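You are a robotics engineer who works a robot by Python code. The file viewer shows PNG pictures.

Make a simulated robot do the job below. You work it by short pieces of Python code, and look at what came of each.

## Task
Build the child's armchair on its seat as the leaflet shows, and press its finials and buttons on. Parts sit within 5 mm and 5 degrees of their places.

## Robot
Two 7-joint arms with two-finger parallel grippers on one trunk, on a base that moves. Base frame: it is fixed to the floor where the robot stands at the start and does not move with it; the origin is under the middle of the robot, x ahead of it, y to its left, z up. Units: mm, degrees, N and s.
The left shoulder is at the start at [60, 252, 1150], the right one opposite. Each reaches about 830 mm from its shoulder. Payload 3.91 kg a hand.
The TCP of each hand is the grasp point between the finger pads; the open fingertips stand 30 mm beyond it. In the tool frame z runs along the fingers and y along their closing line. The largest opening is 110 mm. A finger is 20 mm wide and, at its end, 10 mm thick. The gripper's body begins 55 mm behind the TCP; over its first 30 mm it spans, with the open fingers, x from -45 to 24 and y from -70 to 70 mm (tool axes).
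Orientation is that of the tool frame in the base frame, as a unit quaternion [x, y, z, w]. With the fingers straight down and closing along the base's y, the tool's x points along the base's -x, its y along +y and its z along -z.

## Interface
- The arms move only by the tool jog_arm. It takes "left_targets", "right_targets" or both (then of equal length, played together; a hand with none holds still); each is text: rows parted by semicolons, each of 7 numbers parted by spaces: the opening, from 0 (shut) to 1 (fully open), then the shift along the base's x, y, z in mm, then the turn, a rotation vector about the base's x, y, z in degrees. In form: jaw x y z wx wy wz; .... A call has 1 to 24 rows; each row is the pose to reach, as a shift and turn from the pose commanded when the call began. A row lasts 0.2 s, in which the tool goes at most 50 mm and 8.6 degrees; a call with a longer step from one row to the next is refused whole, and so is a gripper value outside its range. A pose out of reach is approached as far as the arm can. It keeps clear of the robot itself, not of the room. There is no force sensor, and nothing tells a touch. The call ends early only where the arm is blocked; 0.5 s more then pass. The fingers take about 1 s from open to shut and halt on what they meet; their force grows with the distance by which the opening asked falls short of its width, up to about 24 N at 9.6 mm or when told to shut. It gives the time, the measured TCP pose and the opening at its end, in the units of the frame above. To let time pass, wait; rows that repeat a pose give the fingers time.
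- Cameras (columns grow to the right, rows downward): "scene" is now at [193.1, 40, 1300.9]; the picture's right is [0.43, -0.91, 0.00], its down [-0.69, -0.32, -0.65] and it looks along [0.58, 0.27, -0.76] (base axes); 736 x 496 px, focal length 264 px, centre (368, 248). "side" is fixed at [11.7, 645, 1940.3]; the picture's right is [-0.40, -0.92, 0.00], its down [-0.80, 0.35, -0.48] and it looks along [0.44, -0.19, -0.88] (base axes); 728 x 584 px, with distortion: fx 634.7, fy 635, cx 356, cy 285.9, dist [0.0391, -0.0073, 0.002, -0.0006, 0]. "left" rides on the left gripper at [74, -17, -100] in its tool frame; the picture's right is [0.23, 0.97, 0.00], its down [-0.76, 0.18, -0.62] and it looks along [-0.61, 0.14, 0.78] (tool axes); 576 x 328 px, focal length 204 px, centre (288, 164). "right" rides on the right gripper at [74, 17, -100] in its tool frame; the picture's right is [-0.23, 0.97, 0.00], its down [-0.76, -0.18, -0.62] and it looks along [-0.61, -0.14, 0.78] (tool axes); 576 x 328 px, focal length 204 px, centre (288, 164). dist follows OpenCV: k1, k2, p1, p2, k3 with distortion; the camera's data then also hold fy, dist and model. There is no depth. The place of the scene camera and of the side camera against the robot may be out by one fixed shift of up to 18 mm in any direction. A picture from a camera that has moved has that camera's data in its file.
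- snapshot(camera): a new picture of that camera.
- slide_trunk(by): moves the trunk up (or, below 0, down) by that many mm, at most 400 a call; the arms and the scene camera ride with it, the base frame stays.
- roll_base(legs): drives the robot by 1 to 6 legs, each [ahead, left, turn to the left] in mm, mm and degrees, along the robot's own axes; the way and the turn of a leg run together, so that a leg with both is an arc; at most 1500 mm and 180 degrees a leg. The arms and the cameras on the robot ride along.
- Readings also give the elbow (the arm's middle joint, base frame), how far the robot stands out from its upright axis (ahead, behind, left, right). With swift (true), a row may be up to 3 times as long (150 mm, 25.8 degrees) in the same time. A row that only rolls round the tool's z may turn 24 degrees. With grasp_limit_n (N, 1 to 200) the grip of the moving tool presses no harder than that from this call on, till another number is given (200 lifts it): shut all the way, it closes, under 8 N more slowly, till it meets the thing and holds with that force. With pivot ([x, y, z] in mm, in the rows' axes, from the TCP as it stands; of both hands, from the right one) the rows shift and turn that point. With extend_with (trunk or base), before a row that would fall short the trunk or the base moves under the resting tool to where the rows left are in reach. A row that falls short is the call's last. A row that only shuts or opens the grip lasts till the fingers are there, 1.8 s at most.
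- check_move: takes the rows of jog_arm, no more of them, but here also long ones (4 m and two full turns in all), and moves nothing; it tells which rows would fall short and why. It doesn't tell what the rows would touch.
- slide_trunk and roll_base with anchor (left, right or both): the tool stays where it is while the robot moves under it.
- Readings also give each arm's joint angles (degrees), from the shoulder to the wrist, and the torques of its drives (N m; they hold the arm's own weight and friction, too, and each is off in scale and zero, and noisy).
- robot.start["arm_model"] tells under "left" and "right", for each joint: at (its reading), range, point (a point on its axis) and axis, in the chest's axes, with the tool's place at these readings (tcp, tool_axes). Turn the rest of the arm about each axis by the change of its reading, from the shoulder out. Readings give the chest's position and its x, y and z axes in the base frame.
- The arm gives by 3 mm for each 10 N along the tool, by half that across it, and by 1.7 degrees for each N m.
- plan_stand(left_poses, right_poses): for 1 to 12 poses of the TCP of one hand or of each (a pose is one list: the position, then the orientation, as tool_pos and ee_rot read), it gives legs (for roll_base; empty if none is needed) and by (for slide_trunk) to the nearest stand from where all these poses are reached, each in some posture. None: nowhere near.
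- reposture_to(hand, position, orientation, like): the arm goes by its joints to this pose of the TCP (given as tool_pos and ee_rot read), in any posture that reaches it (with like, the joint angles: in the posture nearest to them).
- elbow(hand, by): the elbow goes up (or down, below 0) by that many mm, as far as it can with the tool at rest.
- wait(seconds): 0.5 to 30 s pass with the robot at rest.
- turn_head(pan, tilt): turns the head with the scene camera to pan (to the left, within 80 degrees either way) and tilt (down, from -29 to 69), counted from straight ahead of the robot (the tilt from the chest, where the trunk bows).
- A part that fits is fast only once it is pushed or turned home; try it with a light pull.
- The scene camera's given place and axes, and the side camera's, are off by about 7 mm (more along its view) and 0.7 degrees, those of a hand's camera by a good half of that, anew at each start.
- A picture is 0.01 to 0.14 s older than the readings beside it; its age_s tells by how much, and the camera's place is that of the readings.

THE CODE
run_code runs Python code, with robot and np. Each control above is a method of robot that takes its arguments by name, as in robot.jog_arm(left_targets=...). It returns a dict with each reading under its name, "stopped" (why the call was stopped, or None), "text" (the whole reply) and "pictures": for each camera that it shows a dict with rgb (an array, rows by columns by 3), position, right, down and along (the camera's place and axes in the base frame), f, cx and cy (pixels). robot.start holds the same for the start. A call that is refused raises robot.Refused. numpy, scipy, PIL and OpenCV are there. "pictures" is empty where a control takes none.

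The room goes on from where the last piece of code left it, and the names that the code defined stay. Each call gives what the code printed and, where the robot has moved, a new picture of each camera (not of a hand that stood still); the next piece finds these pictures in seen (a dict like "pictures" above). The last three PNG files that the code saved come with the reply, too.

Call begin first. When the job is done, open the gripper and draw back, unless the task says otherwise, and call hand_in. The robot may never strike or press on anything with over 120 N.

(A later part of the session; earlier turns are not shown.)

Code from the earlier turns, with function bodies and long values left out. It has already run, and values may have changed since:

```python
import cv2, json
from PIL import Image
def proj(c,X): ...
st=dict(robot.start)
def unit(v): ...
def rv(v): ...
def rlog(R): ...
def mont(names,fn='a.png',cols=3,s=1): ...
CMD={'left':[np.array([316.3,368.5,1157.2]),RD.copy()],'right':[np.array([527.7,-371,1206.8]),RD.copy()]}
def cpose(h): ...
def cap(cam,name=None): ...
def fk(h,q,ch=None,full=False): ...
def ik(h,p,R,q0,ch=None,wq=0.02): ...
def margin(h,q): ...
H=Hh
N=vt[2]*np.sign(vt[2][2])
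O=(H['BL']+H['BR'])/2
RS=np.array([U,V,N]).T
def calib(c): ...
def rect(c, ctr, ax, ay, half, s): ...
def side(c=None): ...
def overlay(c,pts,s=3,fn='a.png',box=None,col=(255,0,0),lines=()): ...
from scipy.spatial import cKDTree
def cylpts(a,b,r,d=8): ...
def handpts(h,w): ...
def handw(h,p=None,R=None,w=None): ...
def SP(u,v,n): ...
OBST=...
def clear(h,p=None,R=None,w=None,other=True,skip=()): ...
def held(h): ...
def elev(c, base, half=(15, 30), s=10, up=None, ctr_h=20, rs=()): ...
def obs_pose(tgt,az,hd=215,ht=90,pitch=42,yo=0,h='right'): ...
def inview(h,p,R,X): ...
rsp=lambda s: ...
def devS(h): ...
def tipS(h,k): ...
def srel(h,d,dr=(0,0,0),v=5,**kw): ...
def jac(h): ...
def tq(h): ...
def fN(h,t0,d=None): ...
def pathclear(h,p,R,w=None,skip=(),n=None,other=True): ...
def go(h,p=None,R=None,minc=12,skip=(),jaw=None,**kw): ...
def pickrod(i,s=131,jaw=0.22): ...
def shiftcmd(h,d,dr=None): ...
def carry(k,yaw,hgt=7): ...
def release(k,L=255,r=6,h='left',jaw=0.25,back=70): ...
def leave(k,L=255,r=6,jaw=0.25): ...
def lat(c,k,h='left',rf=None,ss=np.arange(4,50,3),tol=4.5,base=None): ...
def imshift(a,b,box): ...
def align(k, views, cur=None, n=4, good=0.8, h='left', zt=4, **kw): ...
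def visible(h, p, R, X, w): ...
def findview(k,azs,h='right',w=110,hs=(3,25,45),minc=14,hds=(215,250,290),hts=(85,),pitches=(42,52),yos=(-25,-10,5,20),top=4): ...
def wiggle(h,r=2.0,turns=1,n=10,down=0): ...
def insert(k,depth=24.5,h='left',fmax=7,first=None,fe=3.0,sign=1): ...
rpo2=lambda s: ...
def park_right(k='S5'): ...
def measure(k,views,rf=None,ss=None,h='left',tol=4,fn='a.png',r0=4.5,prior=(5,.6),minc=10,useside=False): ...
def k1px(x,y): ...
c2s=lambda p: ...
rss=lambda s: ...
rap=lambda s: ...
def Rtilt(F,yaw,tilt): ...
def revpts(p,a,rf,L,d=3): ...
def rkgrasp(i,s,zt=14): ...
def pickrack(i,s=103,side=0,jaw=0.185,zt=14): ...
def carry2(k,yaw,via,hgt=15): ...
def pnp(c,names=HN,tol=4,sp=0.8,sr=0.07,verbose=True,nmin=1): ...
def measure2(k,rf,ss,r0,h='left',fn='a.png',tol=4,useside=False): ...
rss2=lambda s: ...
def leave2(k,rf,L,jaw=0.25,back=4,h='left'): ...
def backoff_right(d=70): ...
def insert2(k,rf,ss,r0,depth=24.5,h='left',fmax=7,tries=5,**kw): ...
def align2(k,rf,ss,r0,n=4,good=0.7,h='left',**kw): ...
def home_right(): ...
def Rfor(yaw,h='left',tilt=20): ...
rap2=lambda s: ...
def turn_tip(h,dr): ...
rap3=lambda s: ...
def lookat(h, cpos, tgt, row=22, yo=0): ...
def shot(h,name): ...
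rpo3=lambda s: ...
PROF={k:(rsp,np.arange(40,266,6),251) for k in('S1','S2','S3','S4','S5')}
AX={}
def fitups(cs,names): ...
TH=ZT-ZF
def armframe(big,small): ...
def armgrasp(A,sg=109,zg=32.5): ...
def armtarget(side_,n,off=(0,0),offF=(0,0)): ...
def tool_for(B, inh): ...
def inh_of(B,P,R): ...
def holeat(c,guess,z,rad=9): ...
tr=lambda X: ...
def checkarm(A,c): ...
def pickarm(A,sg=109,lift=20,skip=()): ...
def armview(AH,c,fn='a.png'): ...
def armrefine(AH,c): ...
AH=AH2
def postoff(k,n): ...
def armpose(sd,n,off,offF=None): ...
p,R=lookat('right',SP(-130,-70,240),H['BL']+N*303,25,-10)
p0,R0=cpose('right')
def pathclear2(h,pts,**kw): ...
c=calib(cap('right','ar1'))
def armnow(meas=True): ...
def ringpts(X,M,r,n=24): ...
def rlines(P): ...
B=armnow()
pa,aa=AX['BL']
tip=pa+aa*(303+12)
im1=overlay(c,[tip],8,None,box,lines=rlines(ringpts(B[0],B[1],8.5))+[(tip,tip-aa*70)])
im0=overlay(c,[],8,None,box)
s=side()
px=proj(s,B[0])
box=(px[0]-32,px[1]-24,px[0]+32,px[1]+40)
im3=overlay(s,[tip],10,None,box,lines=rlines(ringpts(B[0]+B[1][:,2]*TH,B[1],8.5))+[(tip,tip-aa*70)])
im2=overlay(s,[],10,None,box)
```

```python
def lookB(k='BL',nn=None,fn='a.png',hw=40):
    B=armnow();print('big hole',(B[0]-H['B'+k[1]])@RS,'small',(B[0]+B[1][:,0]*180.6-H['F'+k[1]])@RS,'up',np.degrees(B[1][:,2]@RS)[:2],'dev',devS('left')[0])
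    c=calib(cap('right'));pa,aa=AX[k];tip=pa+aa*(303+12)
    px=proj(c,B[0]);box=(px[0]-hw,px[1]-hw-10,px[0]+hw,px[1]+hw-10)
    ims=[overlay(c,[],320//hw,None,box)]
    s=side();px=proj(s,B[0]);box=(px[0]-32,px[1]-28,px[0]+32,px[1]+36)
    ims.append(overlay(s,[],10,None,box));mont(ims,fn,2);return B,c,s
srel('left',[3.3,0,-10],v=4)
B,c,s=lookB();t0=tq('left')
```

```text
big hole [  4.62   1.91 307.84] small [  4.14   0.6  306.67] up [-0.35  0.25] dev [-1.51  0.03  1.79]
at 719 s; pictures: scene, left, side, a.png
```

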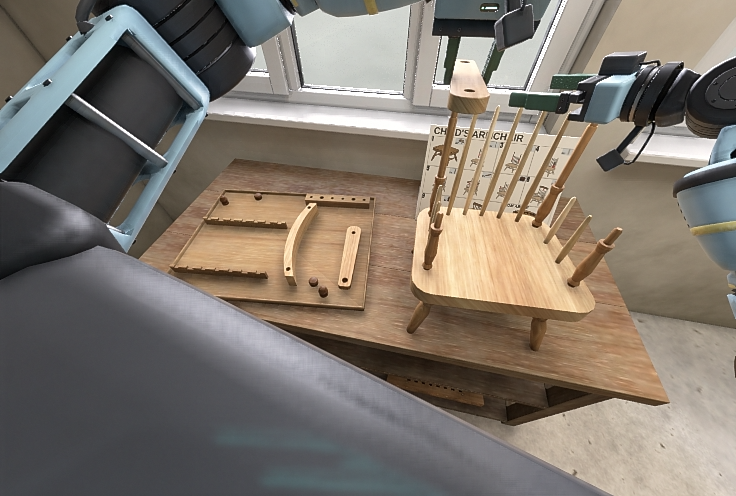

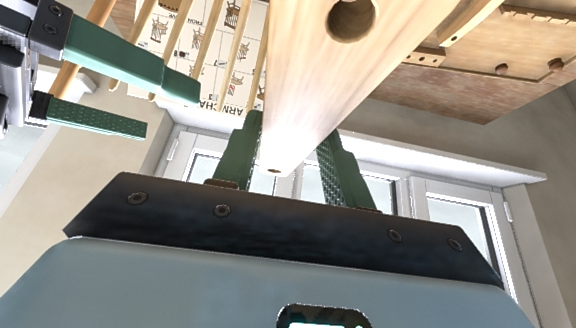

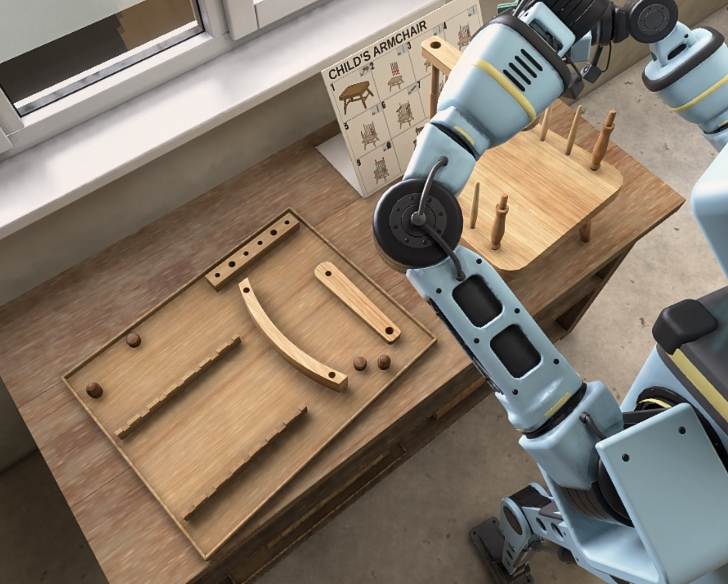

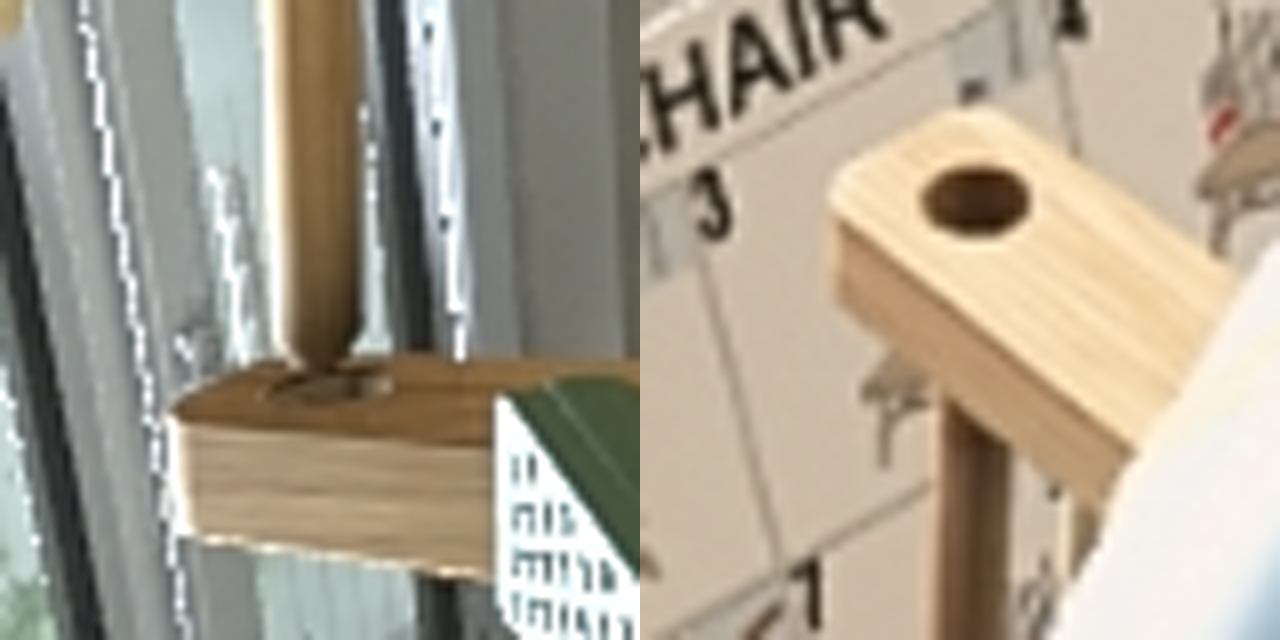

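```python
P,R=cpose('left')
print(pathclear('left',P-N*60,R,skip=('BL',)))
srel('left',[-0.3,-0.4,-12],v=4);print(fN('left',t0),devS('left')[0])
if fN('left',t0)<6:
    srel('left',[0,0,-14],v=5);print(fN('left',t0),devS('left')[0])
B,c,s=lookB()
```

```text
{'S1': 18, 'right': 45, 'S2': 60}
-0.28111864665808123 [-1.93 -1.05  1.25]
-0.46810424021867486 [-0.98 -1.03  2.27]
big hole [  4.19   0.51 282.1 ] small [  3.73  -0.7  280.84] up [-0.39  0.16] dev [-0.98 -1.03  2.27]
at 721 s; pictures: scene, left, side, a.png
```

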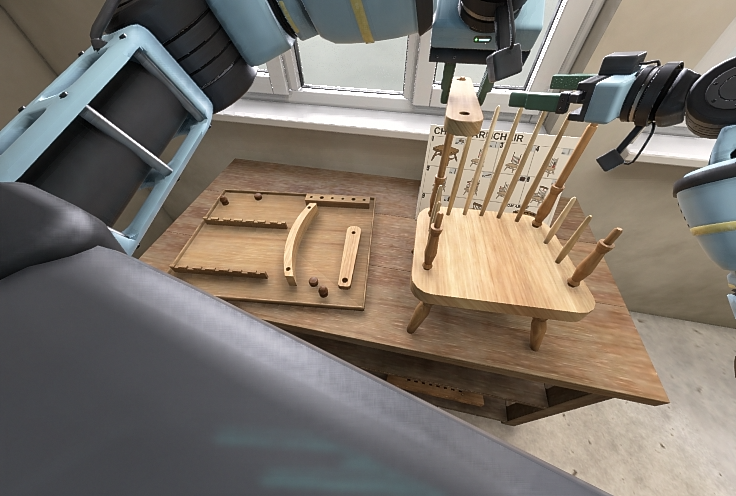

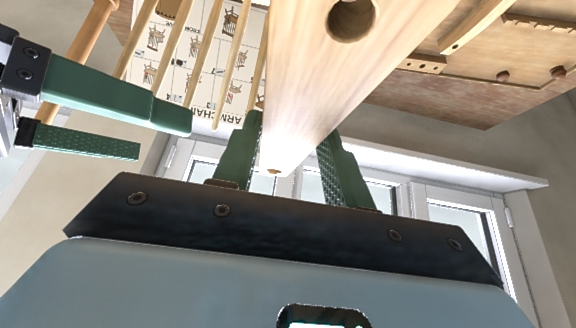

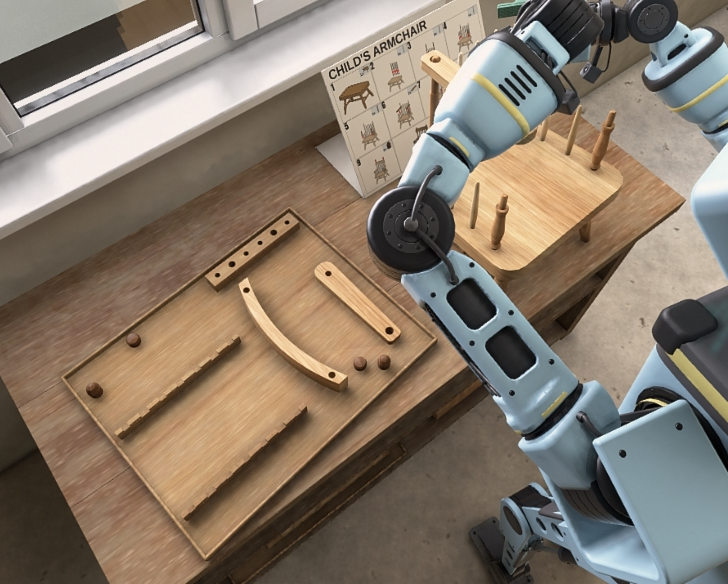

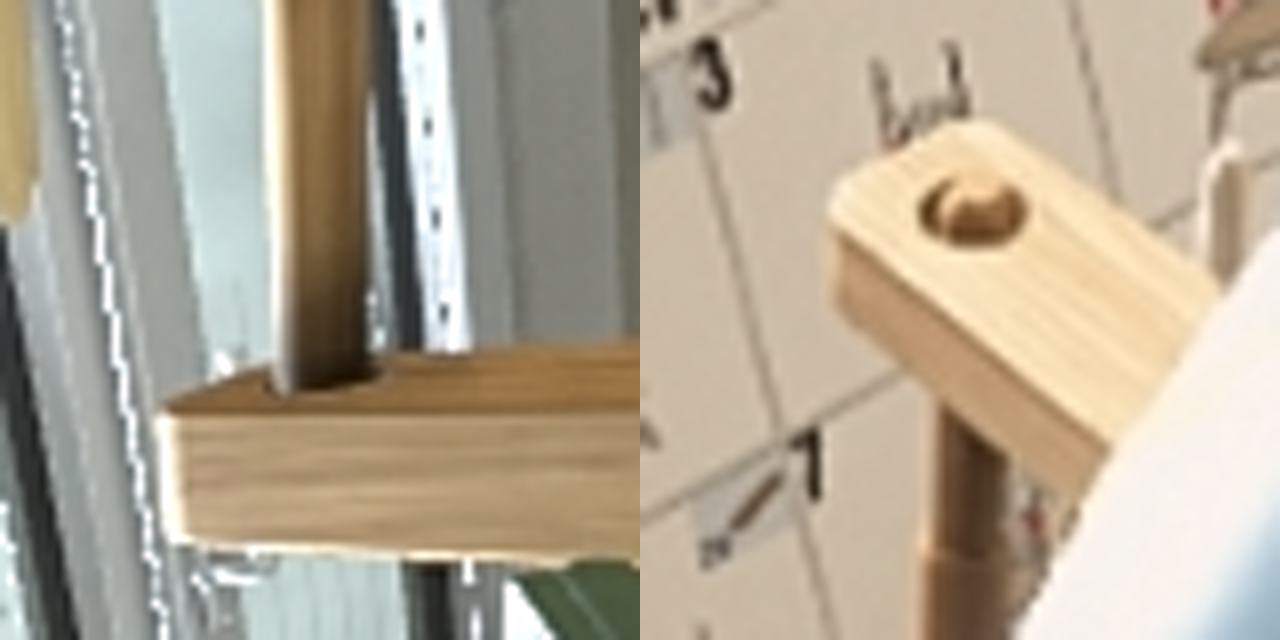

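```python
srel('left',[-0.4,0,-40],v=6);print(fN('left',t0),devS('left')[0])
p2,R2=lookat('right',SP(-170,-50,190),H['BL']+N*236,25,-10)
print(pathclear('right',p2,R2),(p2-O)@RS)
B,c,s=lookB()
```

```text
-0.7031220087237904 [-1.75 -0.34  2.33]
{'S4': 11, 'S5': 29, 'S3': 31} [-71.05  -3.6  237.57]
big hole [  3.87   0.51 242.22] small [  3.43  -0.38 240.93] up [-0.39  0.25] dev [-1.75 -0.34  2.33]
at 723 s; pictures: scene, left, side, a.png
```

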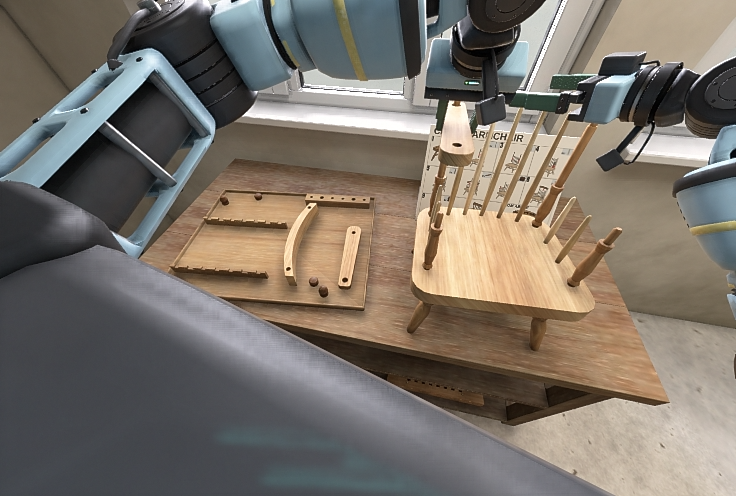

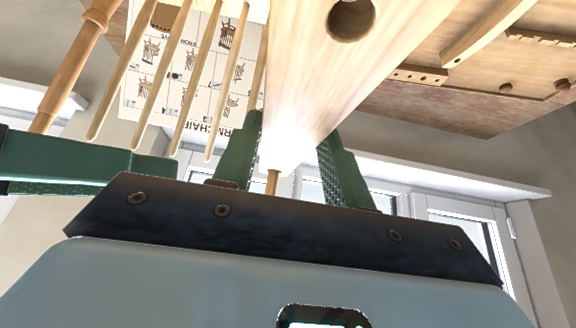

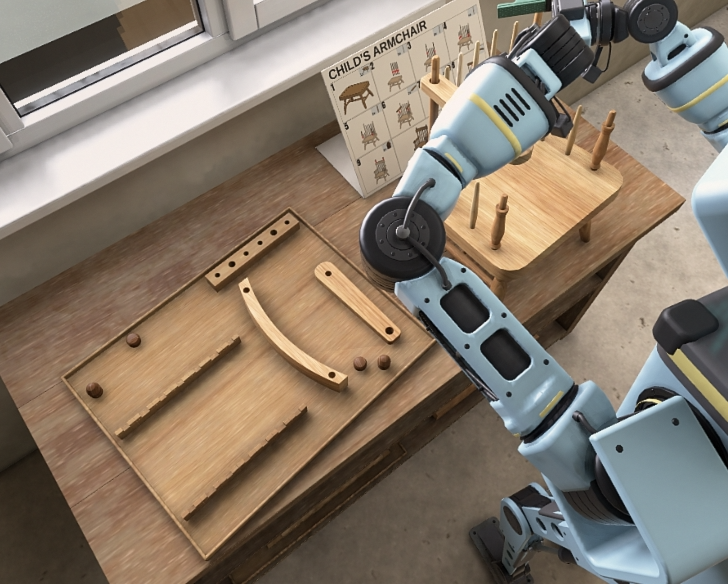

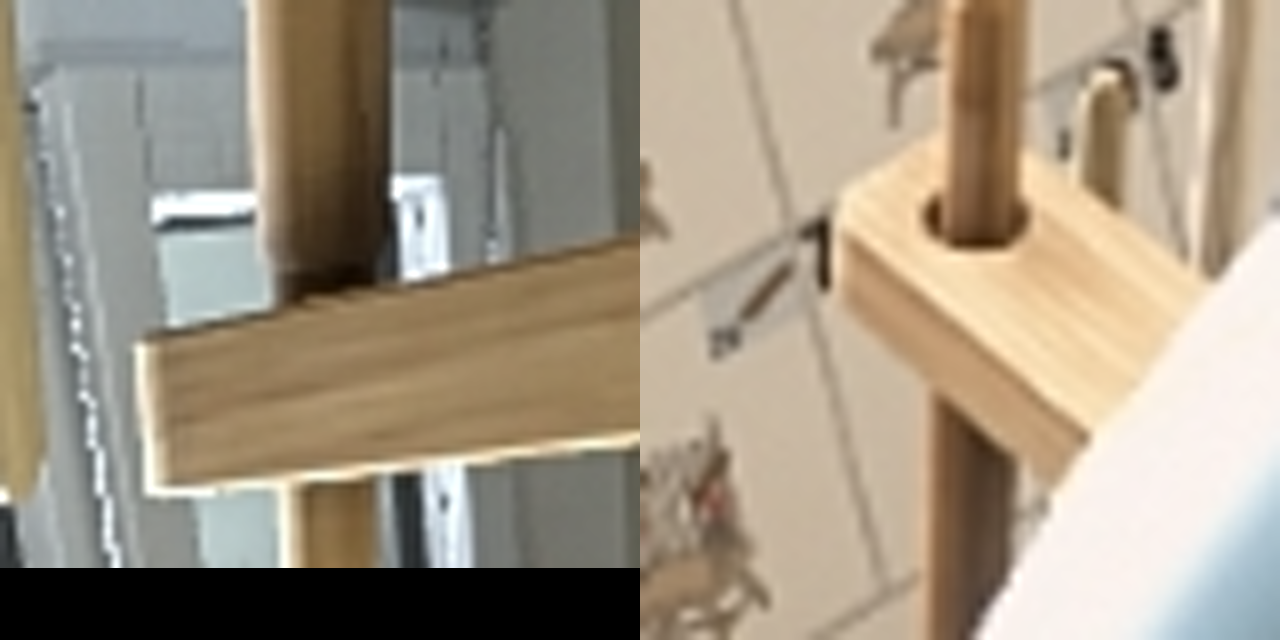

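```python
srel('left',[-0.6,-0.3,-3],v=4)
wiggle('left',1.2,2,8,down=7);print(fN('left',t0),devS('left'))
B,c,s=lookB()
```

```text
-0.5343951388184267 (array([-1.95,  1.24,  2.7 ]), array([-0.16, -0.41,  0.38]))
big hole [  3.08   1.36 232.16] small [  2.63   0.36 231.07] up [-0.33  0.19] dev [-1.95  1.24  2.7 ]
at 727 s; pictures: scene, left, side, a.png
```

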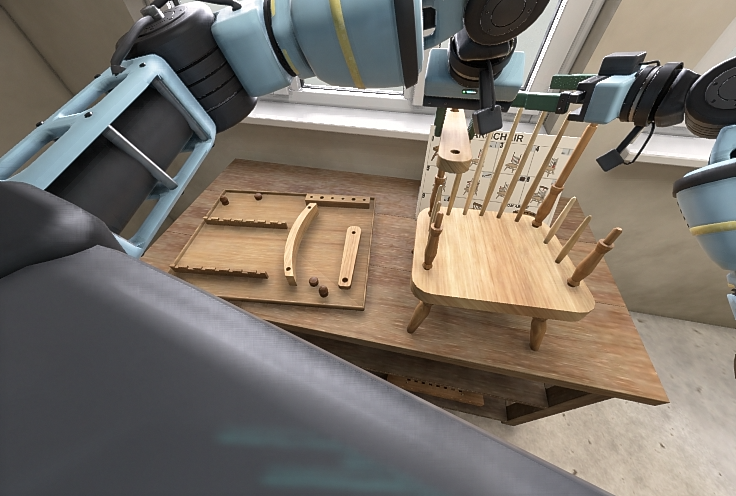

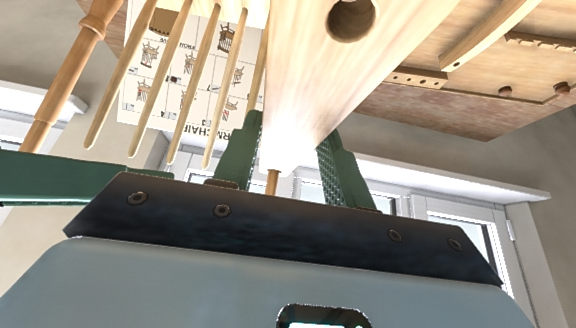

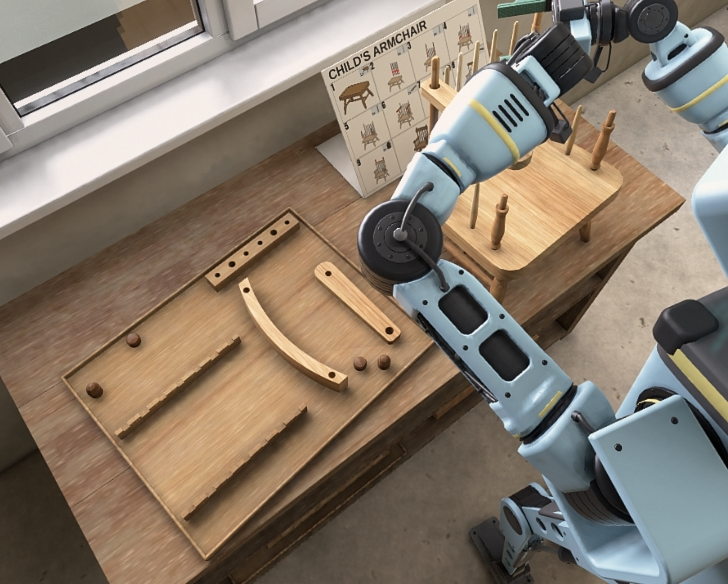

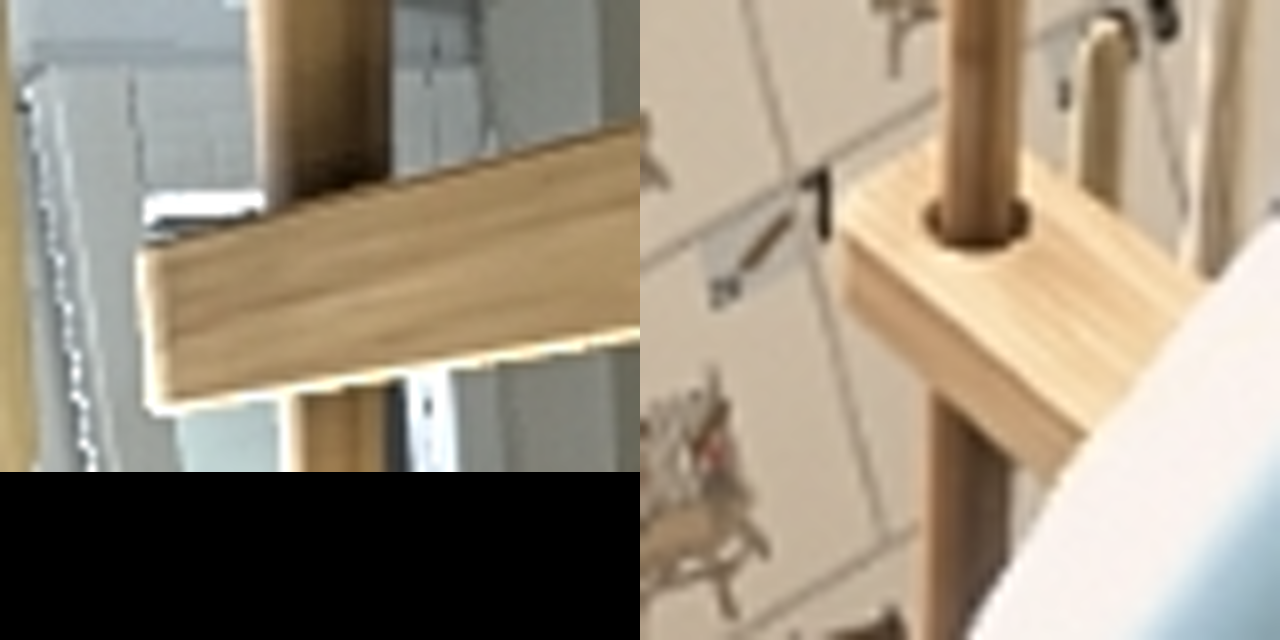

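```python
P,R=cpose('left')
print(pathclear('left',P-N*80,R,skip=('BL',)))
srel('left',[-0.4,-0.3,-25],v=6);f=fN('left',t0);print(f,devS('left')[0])
assert f<6
srel('left',[-0.7,0,-52],v=8);f=fN('left',t0);print(f,devS('left')[0])
B=armnow();print('big hole',(B[0]-H['BL'])@RS,'small',(B[0]+B[1][:,0]*180.6-H['FL'])@RS)
for cp in [(-230,-20,100),(-260,0,100),(-290,20,100),(-200,-40,100)]:
    for yo in(-10,10,25):
        p2,R2=lookat('right',SP(*cp),SP(-140,137,135),25,yo)
        print(cp,yo,clear('right',p2,R2),[visible('right',p2,R2,H[k]+N*n,110) for k,n in(('FL',150),('L1',135),('L2',135))],[inview('right',p2,R2,H[k]+N*n).tolist() for k,n in(('FL',150),('L1',135),('L2',135))])
```

```text
{'FL': 6, 'S1': 18, 'right': 25}
-1.4064092960017711 [-2.46 -0.26  1.06]
-0.5007075554175159 [-0.7   0.52  2.19]
big hole [  2.5    1.46 154.89] small [  2.03   0.17 153.6 ]
(-230, -20, 100) -10 {'FL': 19, 'left': 40, 'FR': 48, 'L1': 55} [False, True, True] [[397.0, 126.0], [325.0, 106.0], [276.0, 107.0]]
(-230, -20, 100) 10 {'left': 21, 'FL': 33, 'FR': 40, 'L1': 54} [True, True, True] [[319.0, 137.0], [253.0, 123.0], [202.0, 126.0]]
(-230, -20, 100) 25 {'left': 26, 'FR': 27, 'L1': 30, 'FL': 39} [True, False, True] [[268.0, 148.0], [197.0, 138.0], [134.0, 144.0]]
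(-260, 0, 100) -10 {'FL': 12, 'left': 23, 'L1': 58, 'seat': 64} [False, True, True] [[393.0, 128.0], [327.0, 105.0], [287.0, 104.0]]
(-260, 0, 100) 10 {'left': 29, 'FL': 31, 'L1': 58, 'seat': 64} [True, True, True] [[316.0, 139.0], [255.0, 122.0], [213.0, 122.0]]
(-260, 0, 100) 25 {'left': 26, 'FL': 34, 'L1': 35, 'seat': 64} [True, False, True] [[265.0, 151.0], [199.0, 137.0], [149.0, 139.0]]
(-290, 20, 100) -10 {'FL': 11, 'left': 12, 'L1': 66, 'seat': 68} [False, True, True] [[385.0, 128.0], [331.0, 105.0], [299.0, 103.0]]
(-290, 20, 100) 10 {'left': 23, 'FL': 36, 'seat': 67, 'L1': 67} [True, True, True] [[309.0, 141.0], [259.0, 121.0], [226.0, 120.0]]
(-290, 20, 100) 25 {'left': 26, 'FL': 29, 'L1': 45, 'seat': 67} [True, False, True] [[258.0, 153.0], [203.0, 135.0], [164.0, 135.0]]
(-200, -40, 100) -10 {'FR': 18, 'FL': 31, 'R1': 50, 'left': 51} [False, True, True] [[397.0, 123.0], [324.0, 107.0], [269.0, 109.0]]
(-200, -40, 100) 10 {'FR': 9, 'left': 18, 'FL': 42, 'L1': 54} [True, True, True] [[319.0, 134.0], [252.0, 124.0], [194.0, 129.0]]
(-200, -40, 100) 25 {'FR': 9, 'left': 28, 'L1': 32, 'FL': 44} [True, False, True] [[268.0, 146.0], [196.0, 139.0], [125.0, 149.0]]
at 730 s; pictures: scene, left, side
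```

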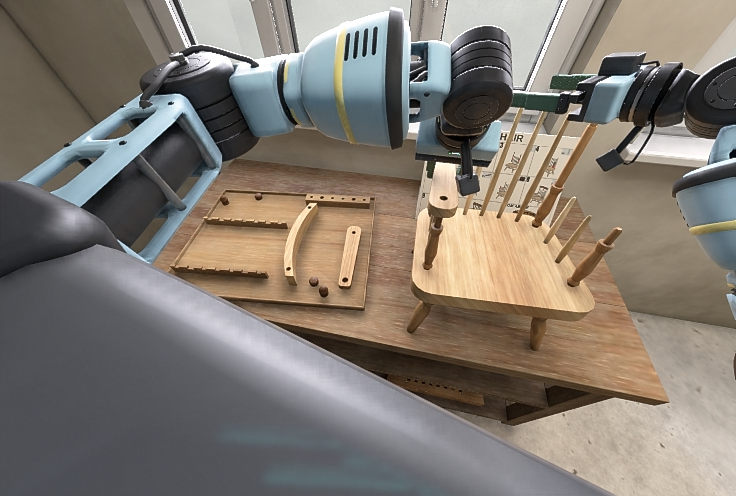

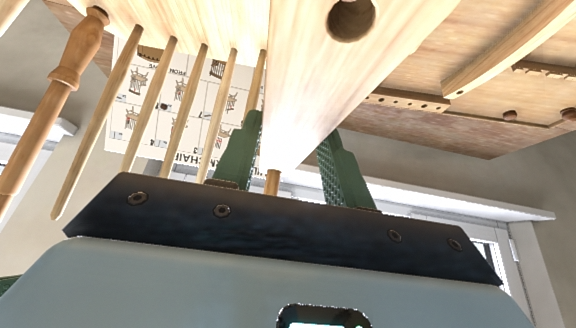

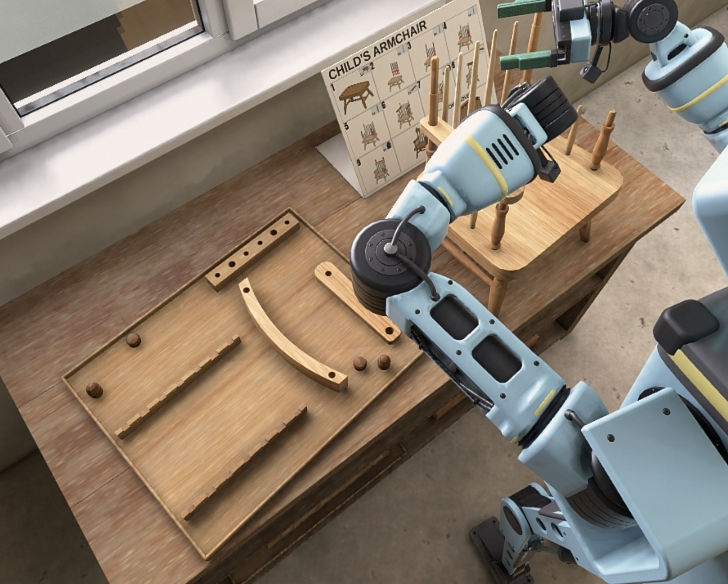

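```python
def armclear(h,path,n=8,skip=()):
    q=np.array(st[h+'_joint angles']);p0,R0=cpose(h);out=[]
    o='left' if h=='right' else 'right'
    ob={k:v for k,v in OBST.items() if k not in skip};ob[o]=handw(o);po=fk(o,st[o+'_joint angles'],full=True)[2];ob[o+'arm']=np.r_[cylpts(po[3],po[5],62,14),cylpts(po[1],po[3],62,14)]
    for p,R in path:
        m={};mm=999;em=0
        for i in range(1,n+1):
            q,e=ik(h,p0+(np.array(p)-p0)*i/n,rv(rlog(R@R0.T)*i/n)@R0,q,None);mm=min(mm,margin(h,q));em=max(em,e)
            pts=fk(h,q,None,True)[2];tr=cKDTree(np.array([pts[3]+(pts[5]-pts[3])*t for t in np.linspace(0,1,30)]))
            for k,v in ob.items(): m[k]=min(m.get(k,999),tr.query(v)[0].min()-65)
        p0,R0=np.array(p,float),R
        print(np.round(q),'err %.1f margin %.0f'%(em,mm),{k:int(v) for k,v in sorted(m.items(),key=lambda a:a[1])[:3]})
p2,R2=lookat('right',SP(-260,-15,100),SP(-140,137,135),25,8)
print((p2-O)@RS,R2[:,2]@RS)
path=[(SP(-130,-100,330),cpose('right')[1]),(SP(-240,-40,290),R2),(p2-R2[:,2]*40,R2),(p2,R2)]
print(pathclear2('right',path));armclear('right',path)
```

```text
[-188.54   69.26  144.71] [ 0.52  0.81 -0.26]
[{'BR': 37, 'S4': 38, 'left': 41}, {'BR': 80, 'left': 90}, {'left': 32, 'leftheld': 42, 'FR': 52}, {'leftheld': 15, 'FL': 36, 'left': 42}]
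[ 71.  26. -26.  88.  86. -63. -25.] err 0.0 margin 37 {'FR': 90, 'BR': 126, 'R1': 144}
[ 62.  33. -25. 110.  94. -69. -20.] err 0.0 margin 34 {'FR': 168, 'seat': 205, 'R1': 225}
[ 48.  26. -35. 110.  80. -57. -28.] err 0.0 margin 33 {'FR': 74, 'seat': 126, 'R1': 139}
[ 49.  21. -38. 105.  76. -55. -28.] err 0.0 margin 35 {'FR': 61, 'seat': 107, 'R1': 122}
at 730 s; pictures: none, as the robot has not moved
```

```python
for p_,R_ in path[:2]+[(p2-R2[:,2]*20,R2)]: print(go('right',p_,R_))
c=calib(cap('right','ar2'));im=cv2.rotate(c['rgb'],cv2.ROTATE_180);Image.fromarray(im).resize((1728,984),Image.BICUBIC).save('a.png')
```

```text
{'BR': 37, 'S4': 38, 'left': 41}
{'BR': 80, 'left': 90}
{'left': 21, 'leftheld': 24, 'FL': 53}
at 734 s; pictures: scene, right, side, a.png
```

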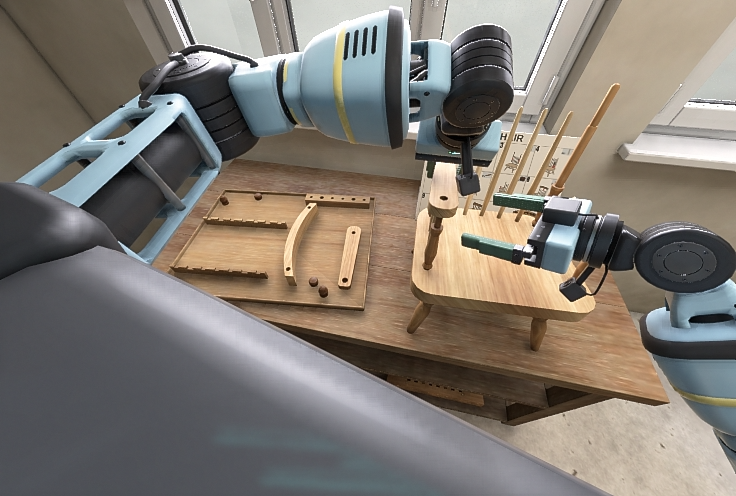

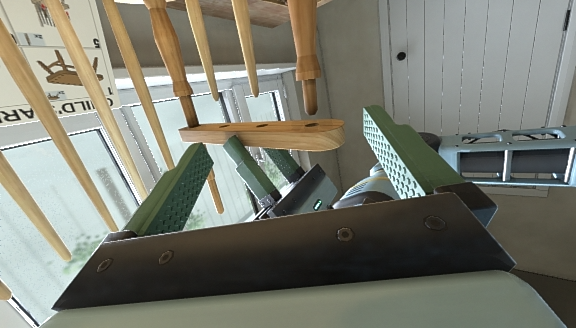

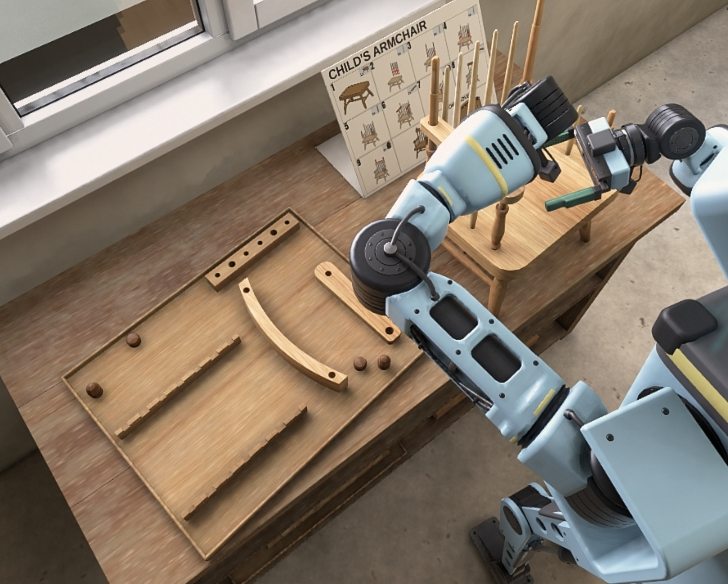

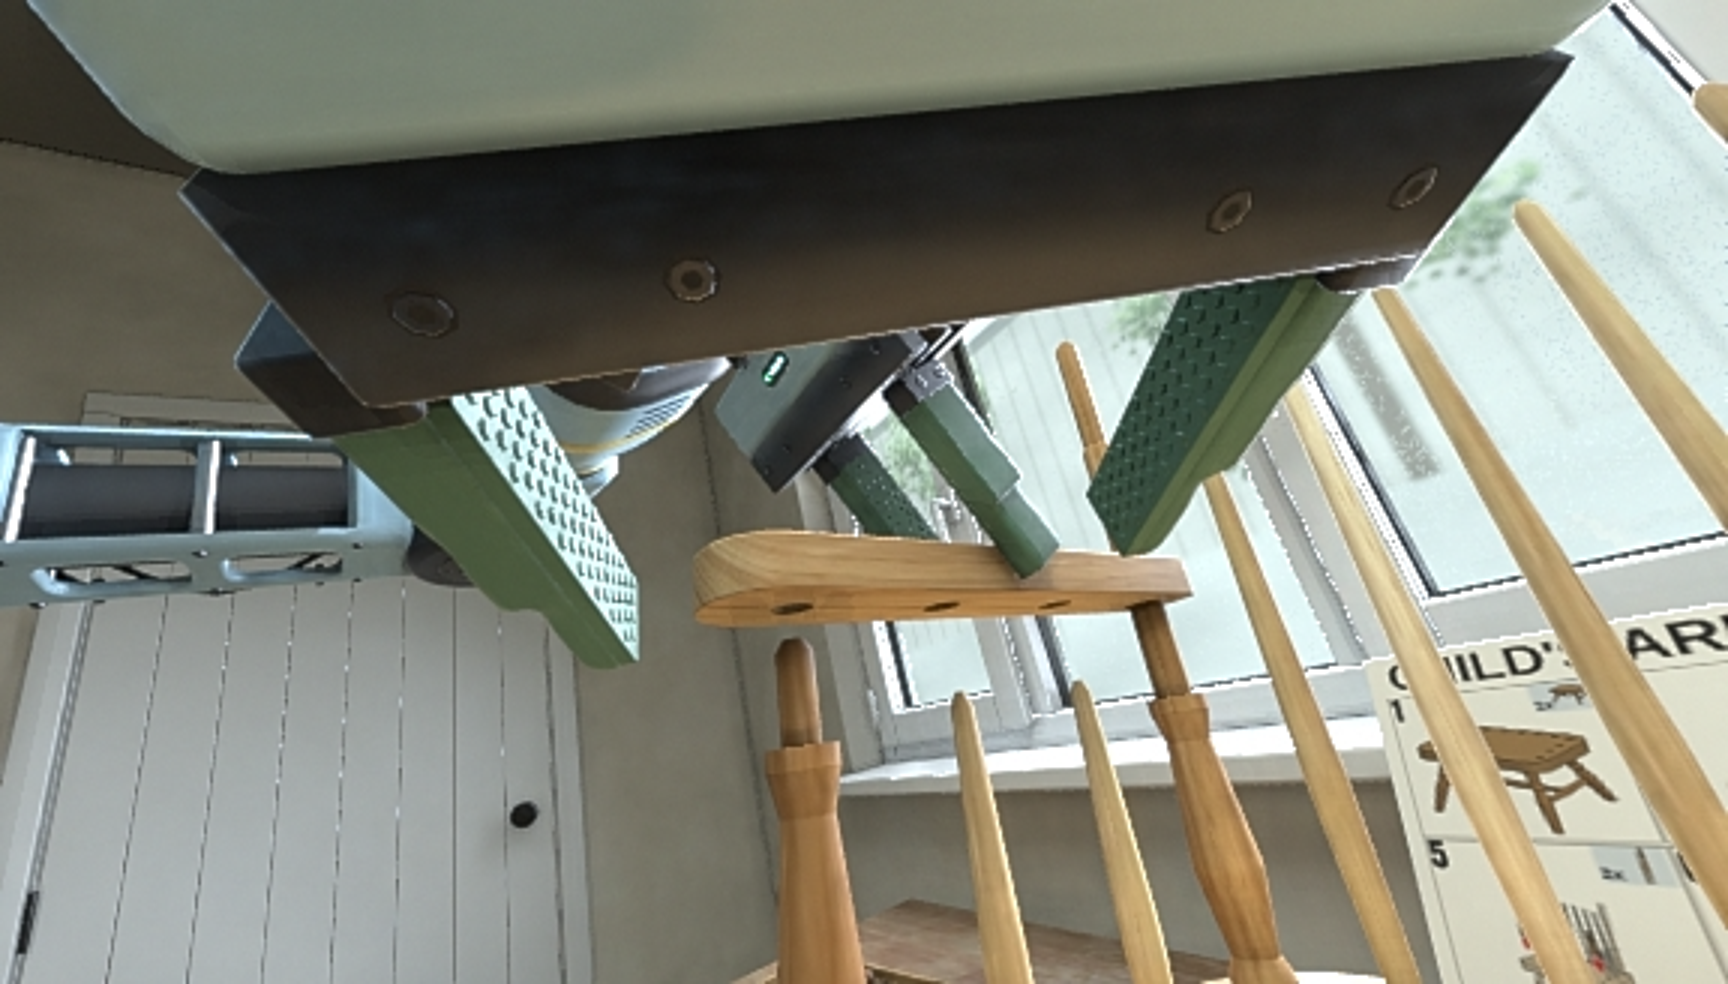

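```python
def lookF(sd='L',fn='a.png'):
    B=armnow();print('big hole',(B[0]-H['B'+sd])@RS,'small',(B[0]+B[1][:,0]*180.6-H['F'+sd])@RS,'up',np.degrees(B[1][:,2]@RS)[:2],'dev',devS('left')[0])
    c=calib(cap('right'));X=B[0]+B[1][:,0]*180.6
    ims=[]
    for k in('F'+sd,sd+'1',sd+'2','B'+sd):
        n=(B[0]-H['B'+sd])@N;X=H[k]+N*n;vw=X-c['position'];L=unit(np.cross(vw,N));ims.append(rect(c,X-N*5,L,-N,(18,30),9))
    sc=cap('scene');X=H['F'+sd]+N*n;vw=X-sc['position'];L=unit(np.cross(vw,N));ims.append(rect(sc,X-N*15,L,-N,(36,60),4.5))
    mont(ims,fn,5);return B,c,sc
srel('left',[0,-0.3,-6],v=4);B,c,sc=lookF()
```

```text
big hole [  2.01   0.74 148.68] small [  1.55  -0.35 147.59] up [-0.33  0.23] dev [-1.67 -0.36  1.95]
at 735 s; pictures: scene, left, side, a.png
```

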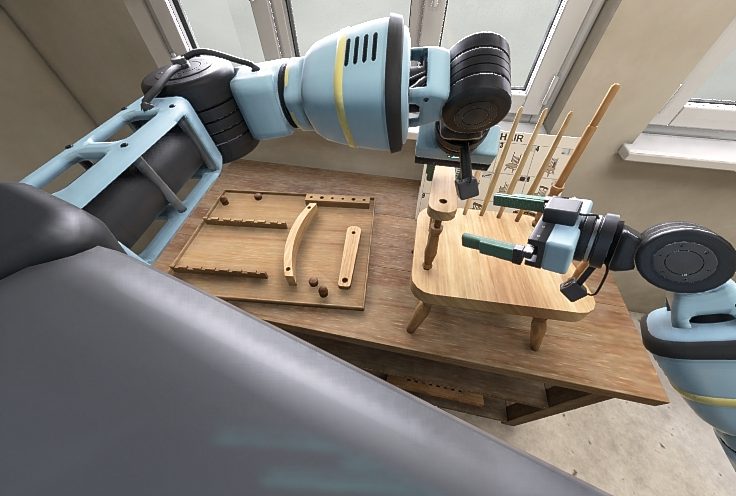

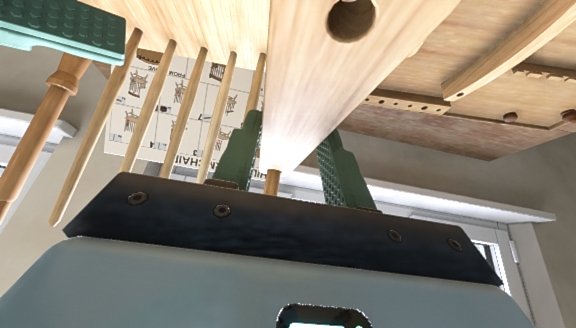

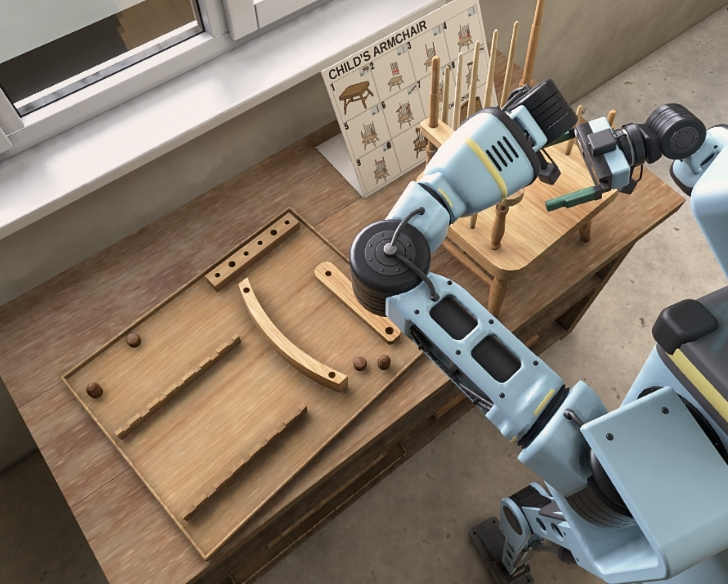

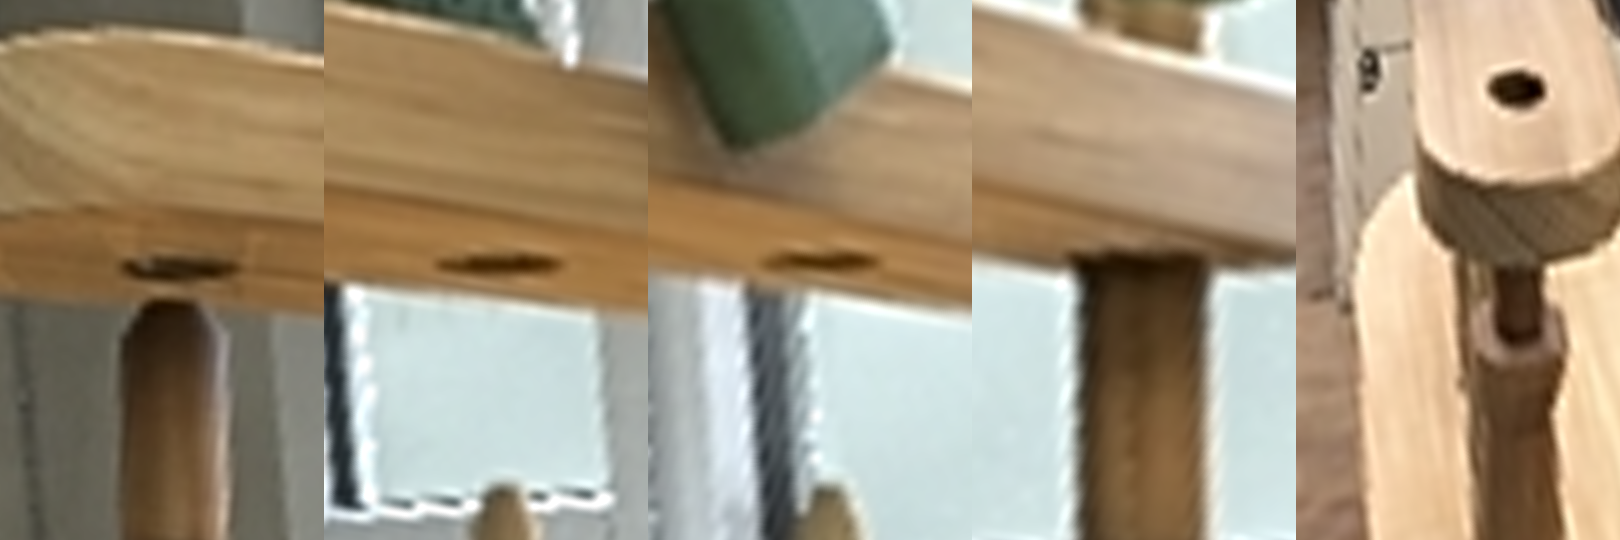

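```python
t0=tq('left')
for d in (10,12,7):
    srel('left',[0,0,-d],v=4);f=fN('left',t0);print(f,devS('left')[0])
    if f>5: break
B,c,sc=lookF()
```

```text
0.35081735457422325 [-1.41  0.22  1.12]
0.23651736711778767 [-0.44 -0.04  2.16]
0.1932230859048927 [-1.5  -0.24  2.62]
big hole [  1.26   0.46 119.53] small [  0.79  -0.83 118.52] up [-0.31  0.16] dev [-1.5  -0.24  2.62]
at 738 s; pictures: scene, left, side, a.png
```

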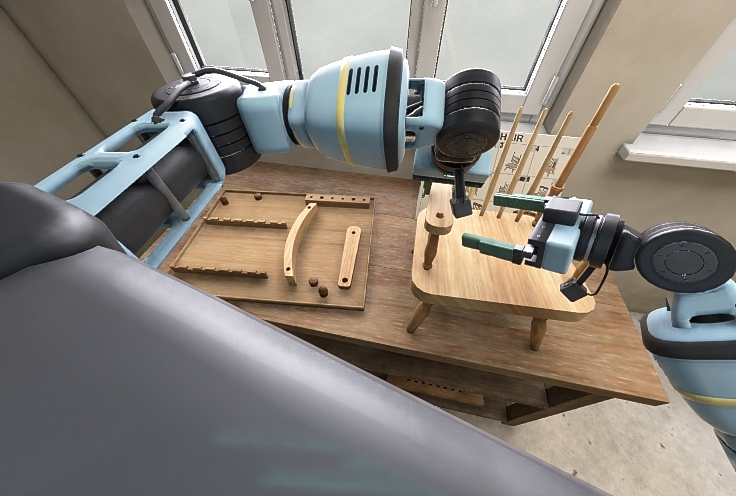

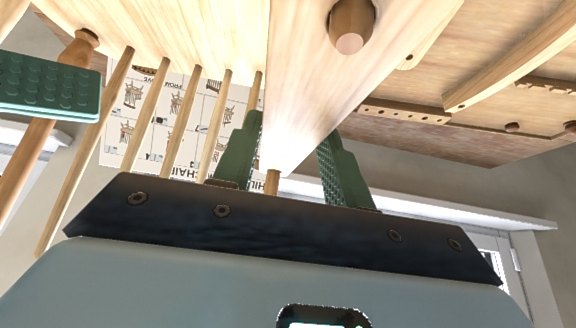

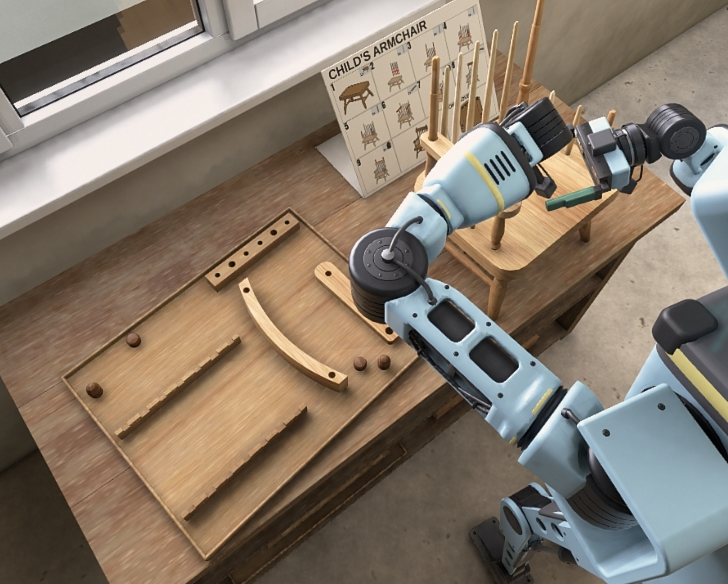

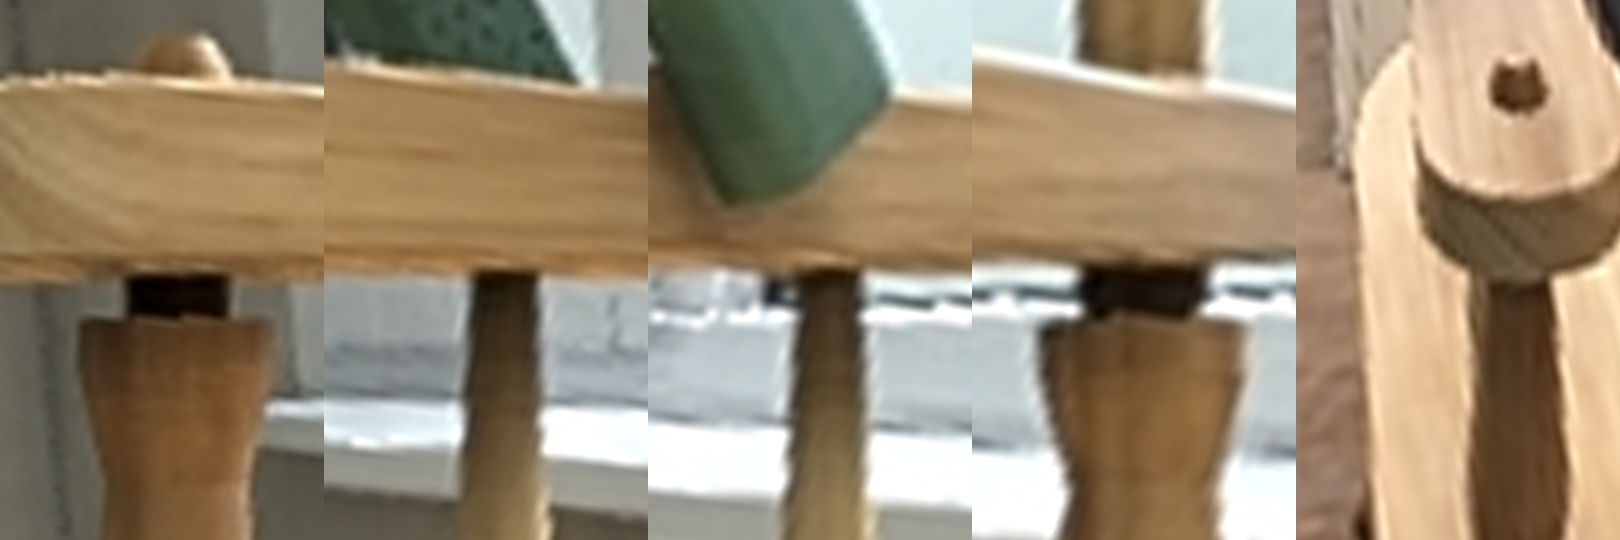

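```python
for d in (5,2,2,1.5):
    srel('left',[0,0,-d],v=3);f=fN('left',t0);print(f,devS('left')[0])
    if f>4: break
B,c,sc=lookF()
```

```text
0.14906622293589264 [-1.79 -0.86  3.56]
3.3426060279125522 [-2.07 -0.4   3.62]
10.70634345120895 [-2.47 -0.37  5.48]
big hole [  0.87   0.71 113.19] small [  0.4   -0.52 112.2 ] up [-0.3   0.18] dev [-2.47 -0.37  5.48]
at 740 s; pictures: scene, left, side, a.png
```

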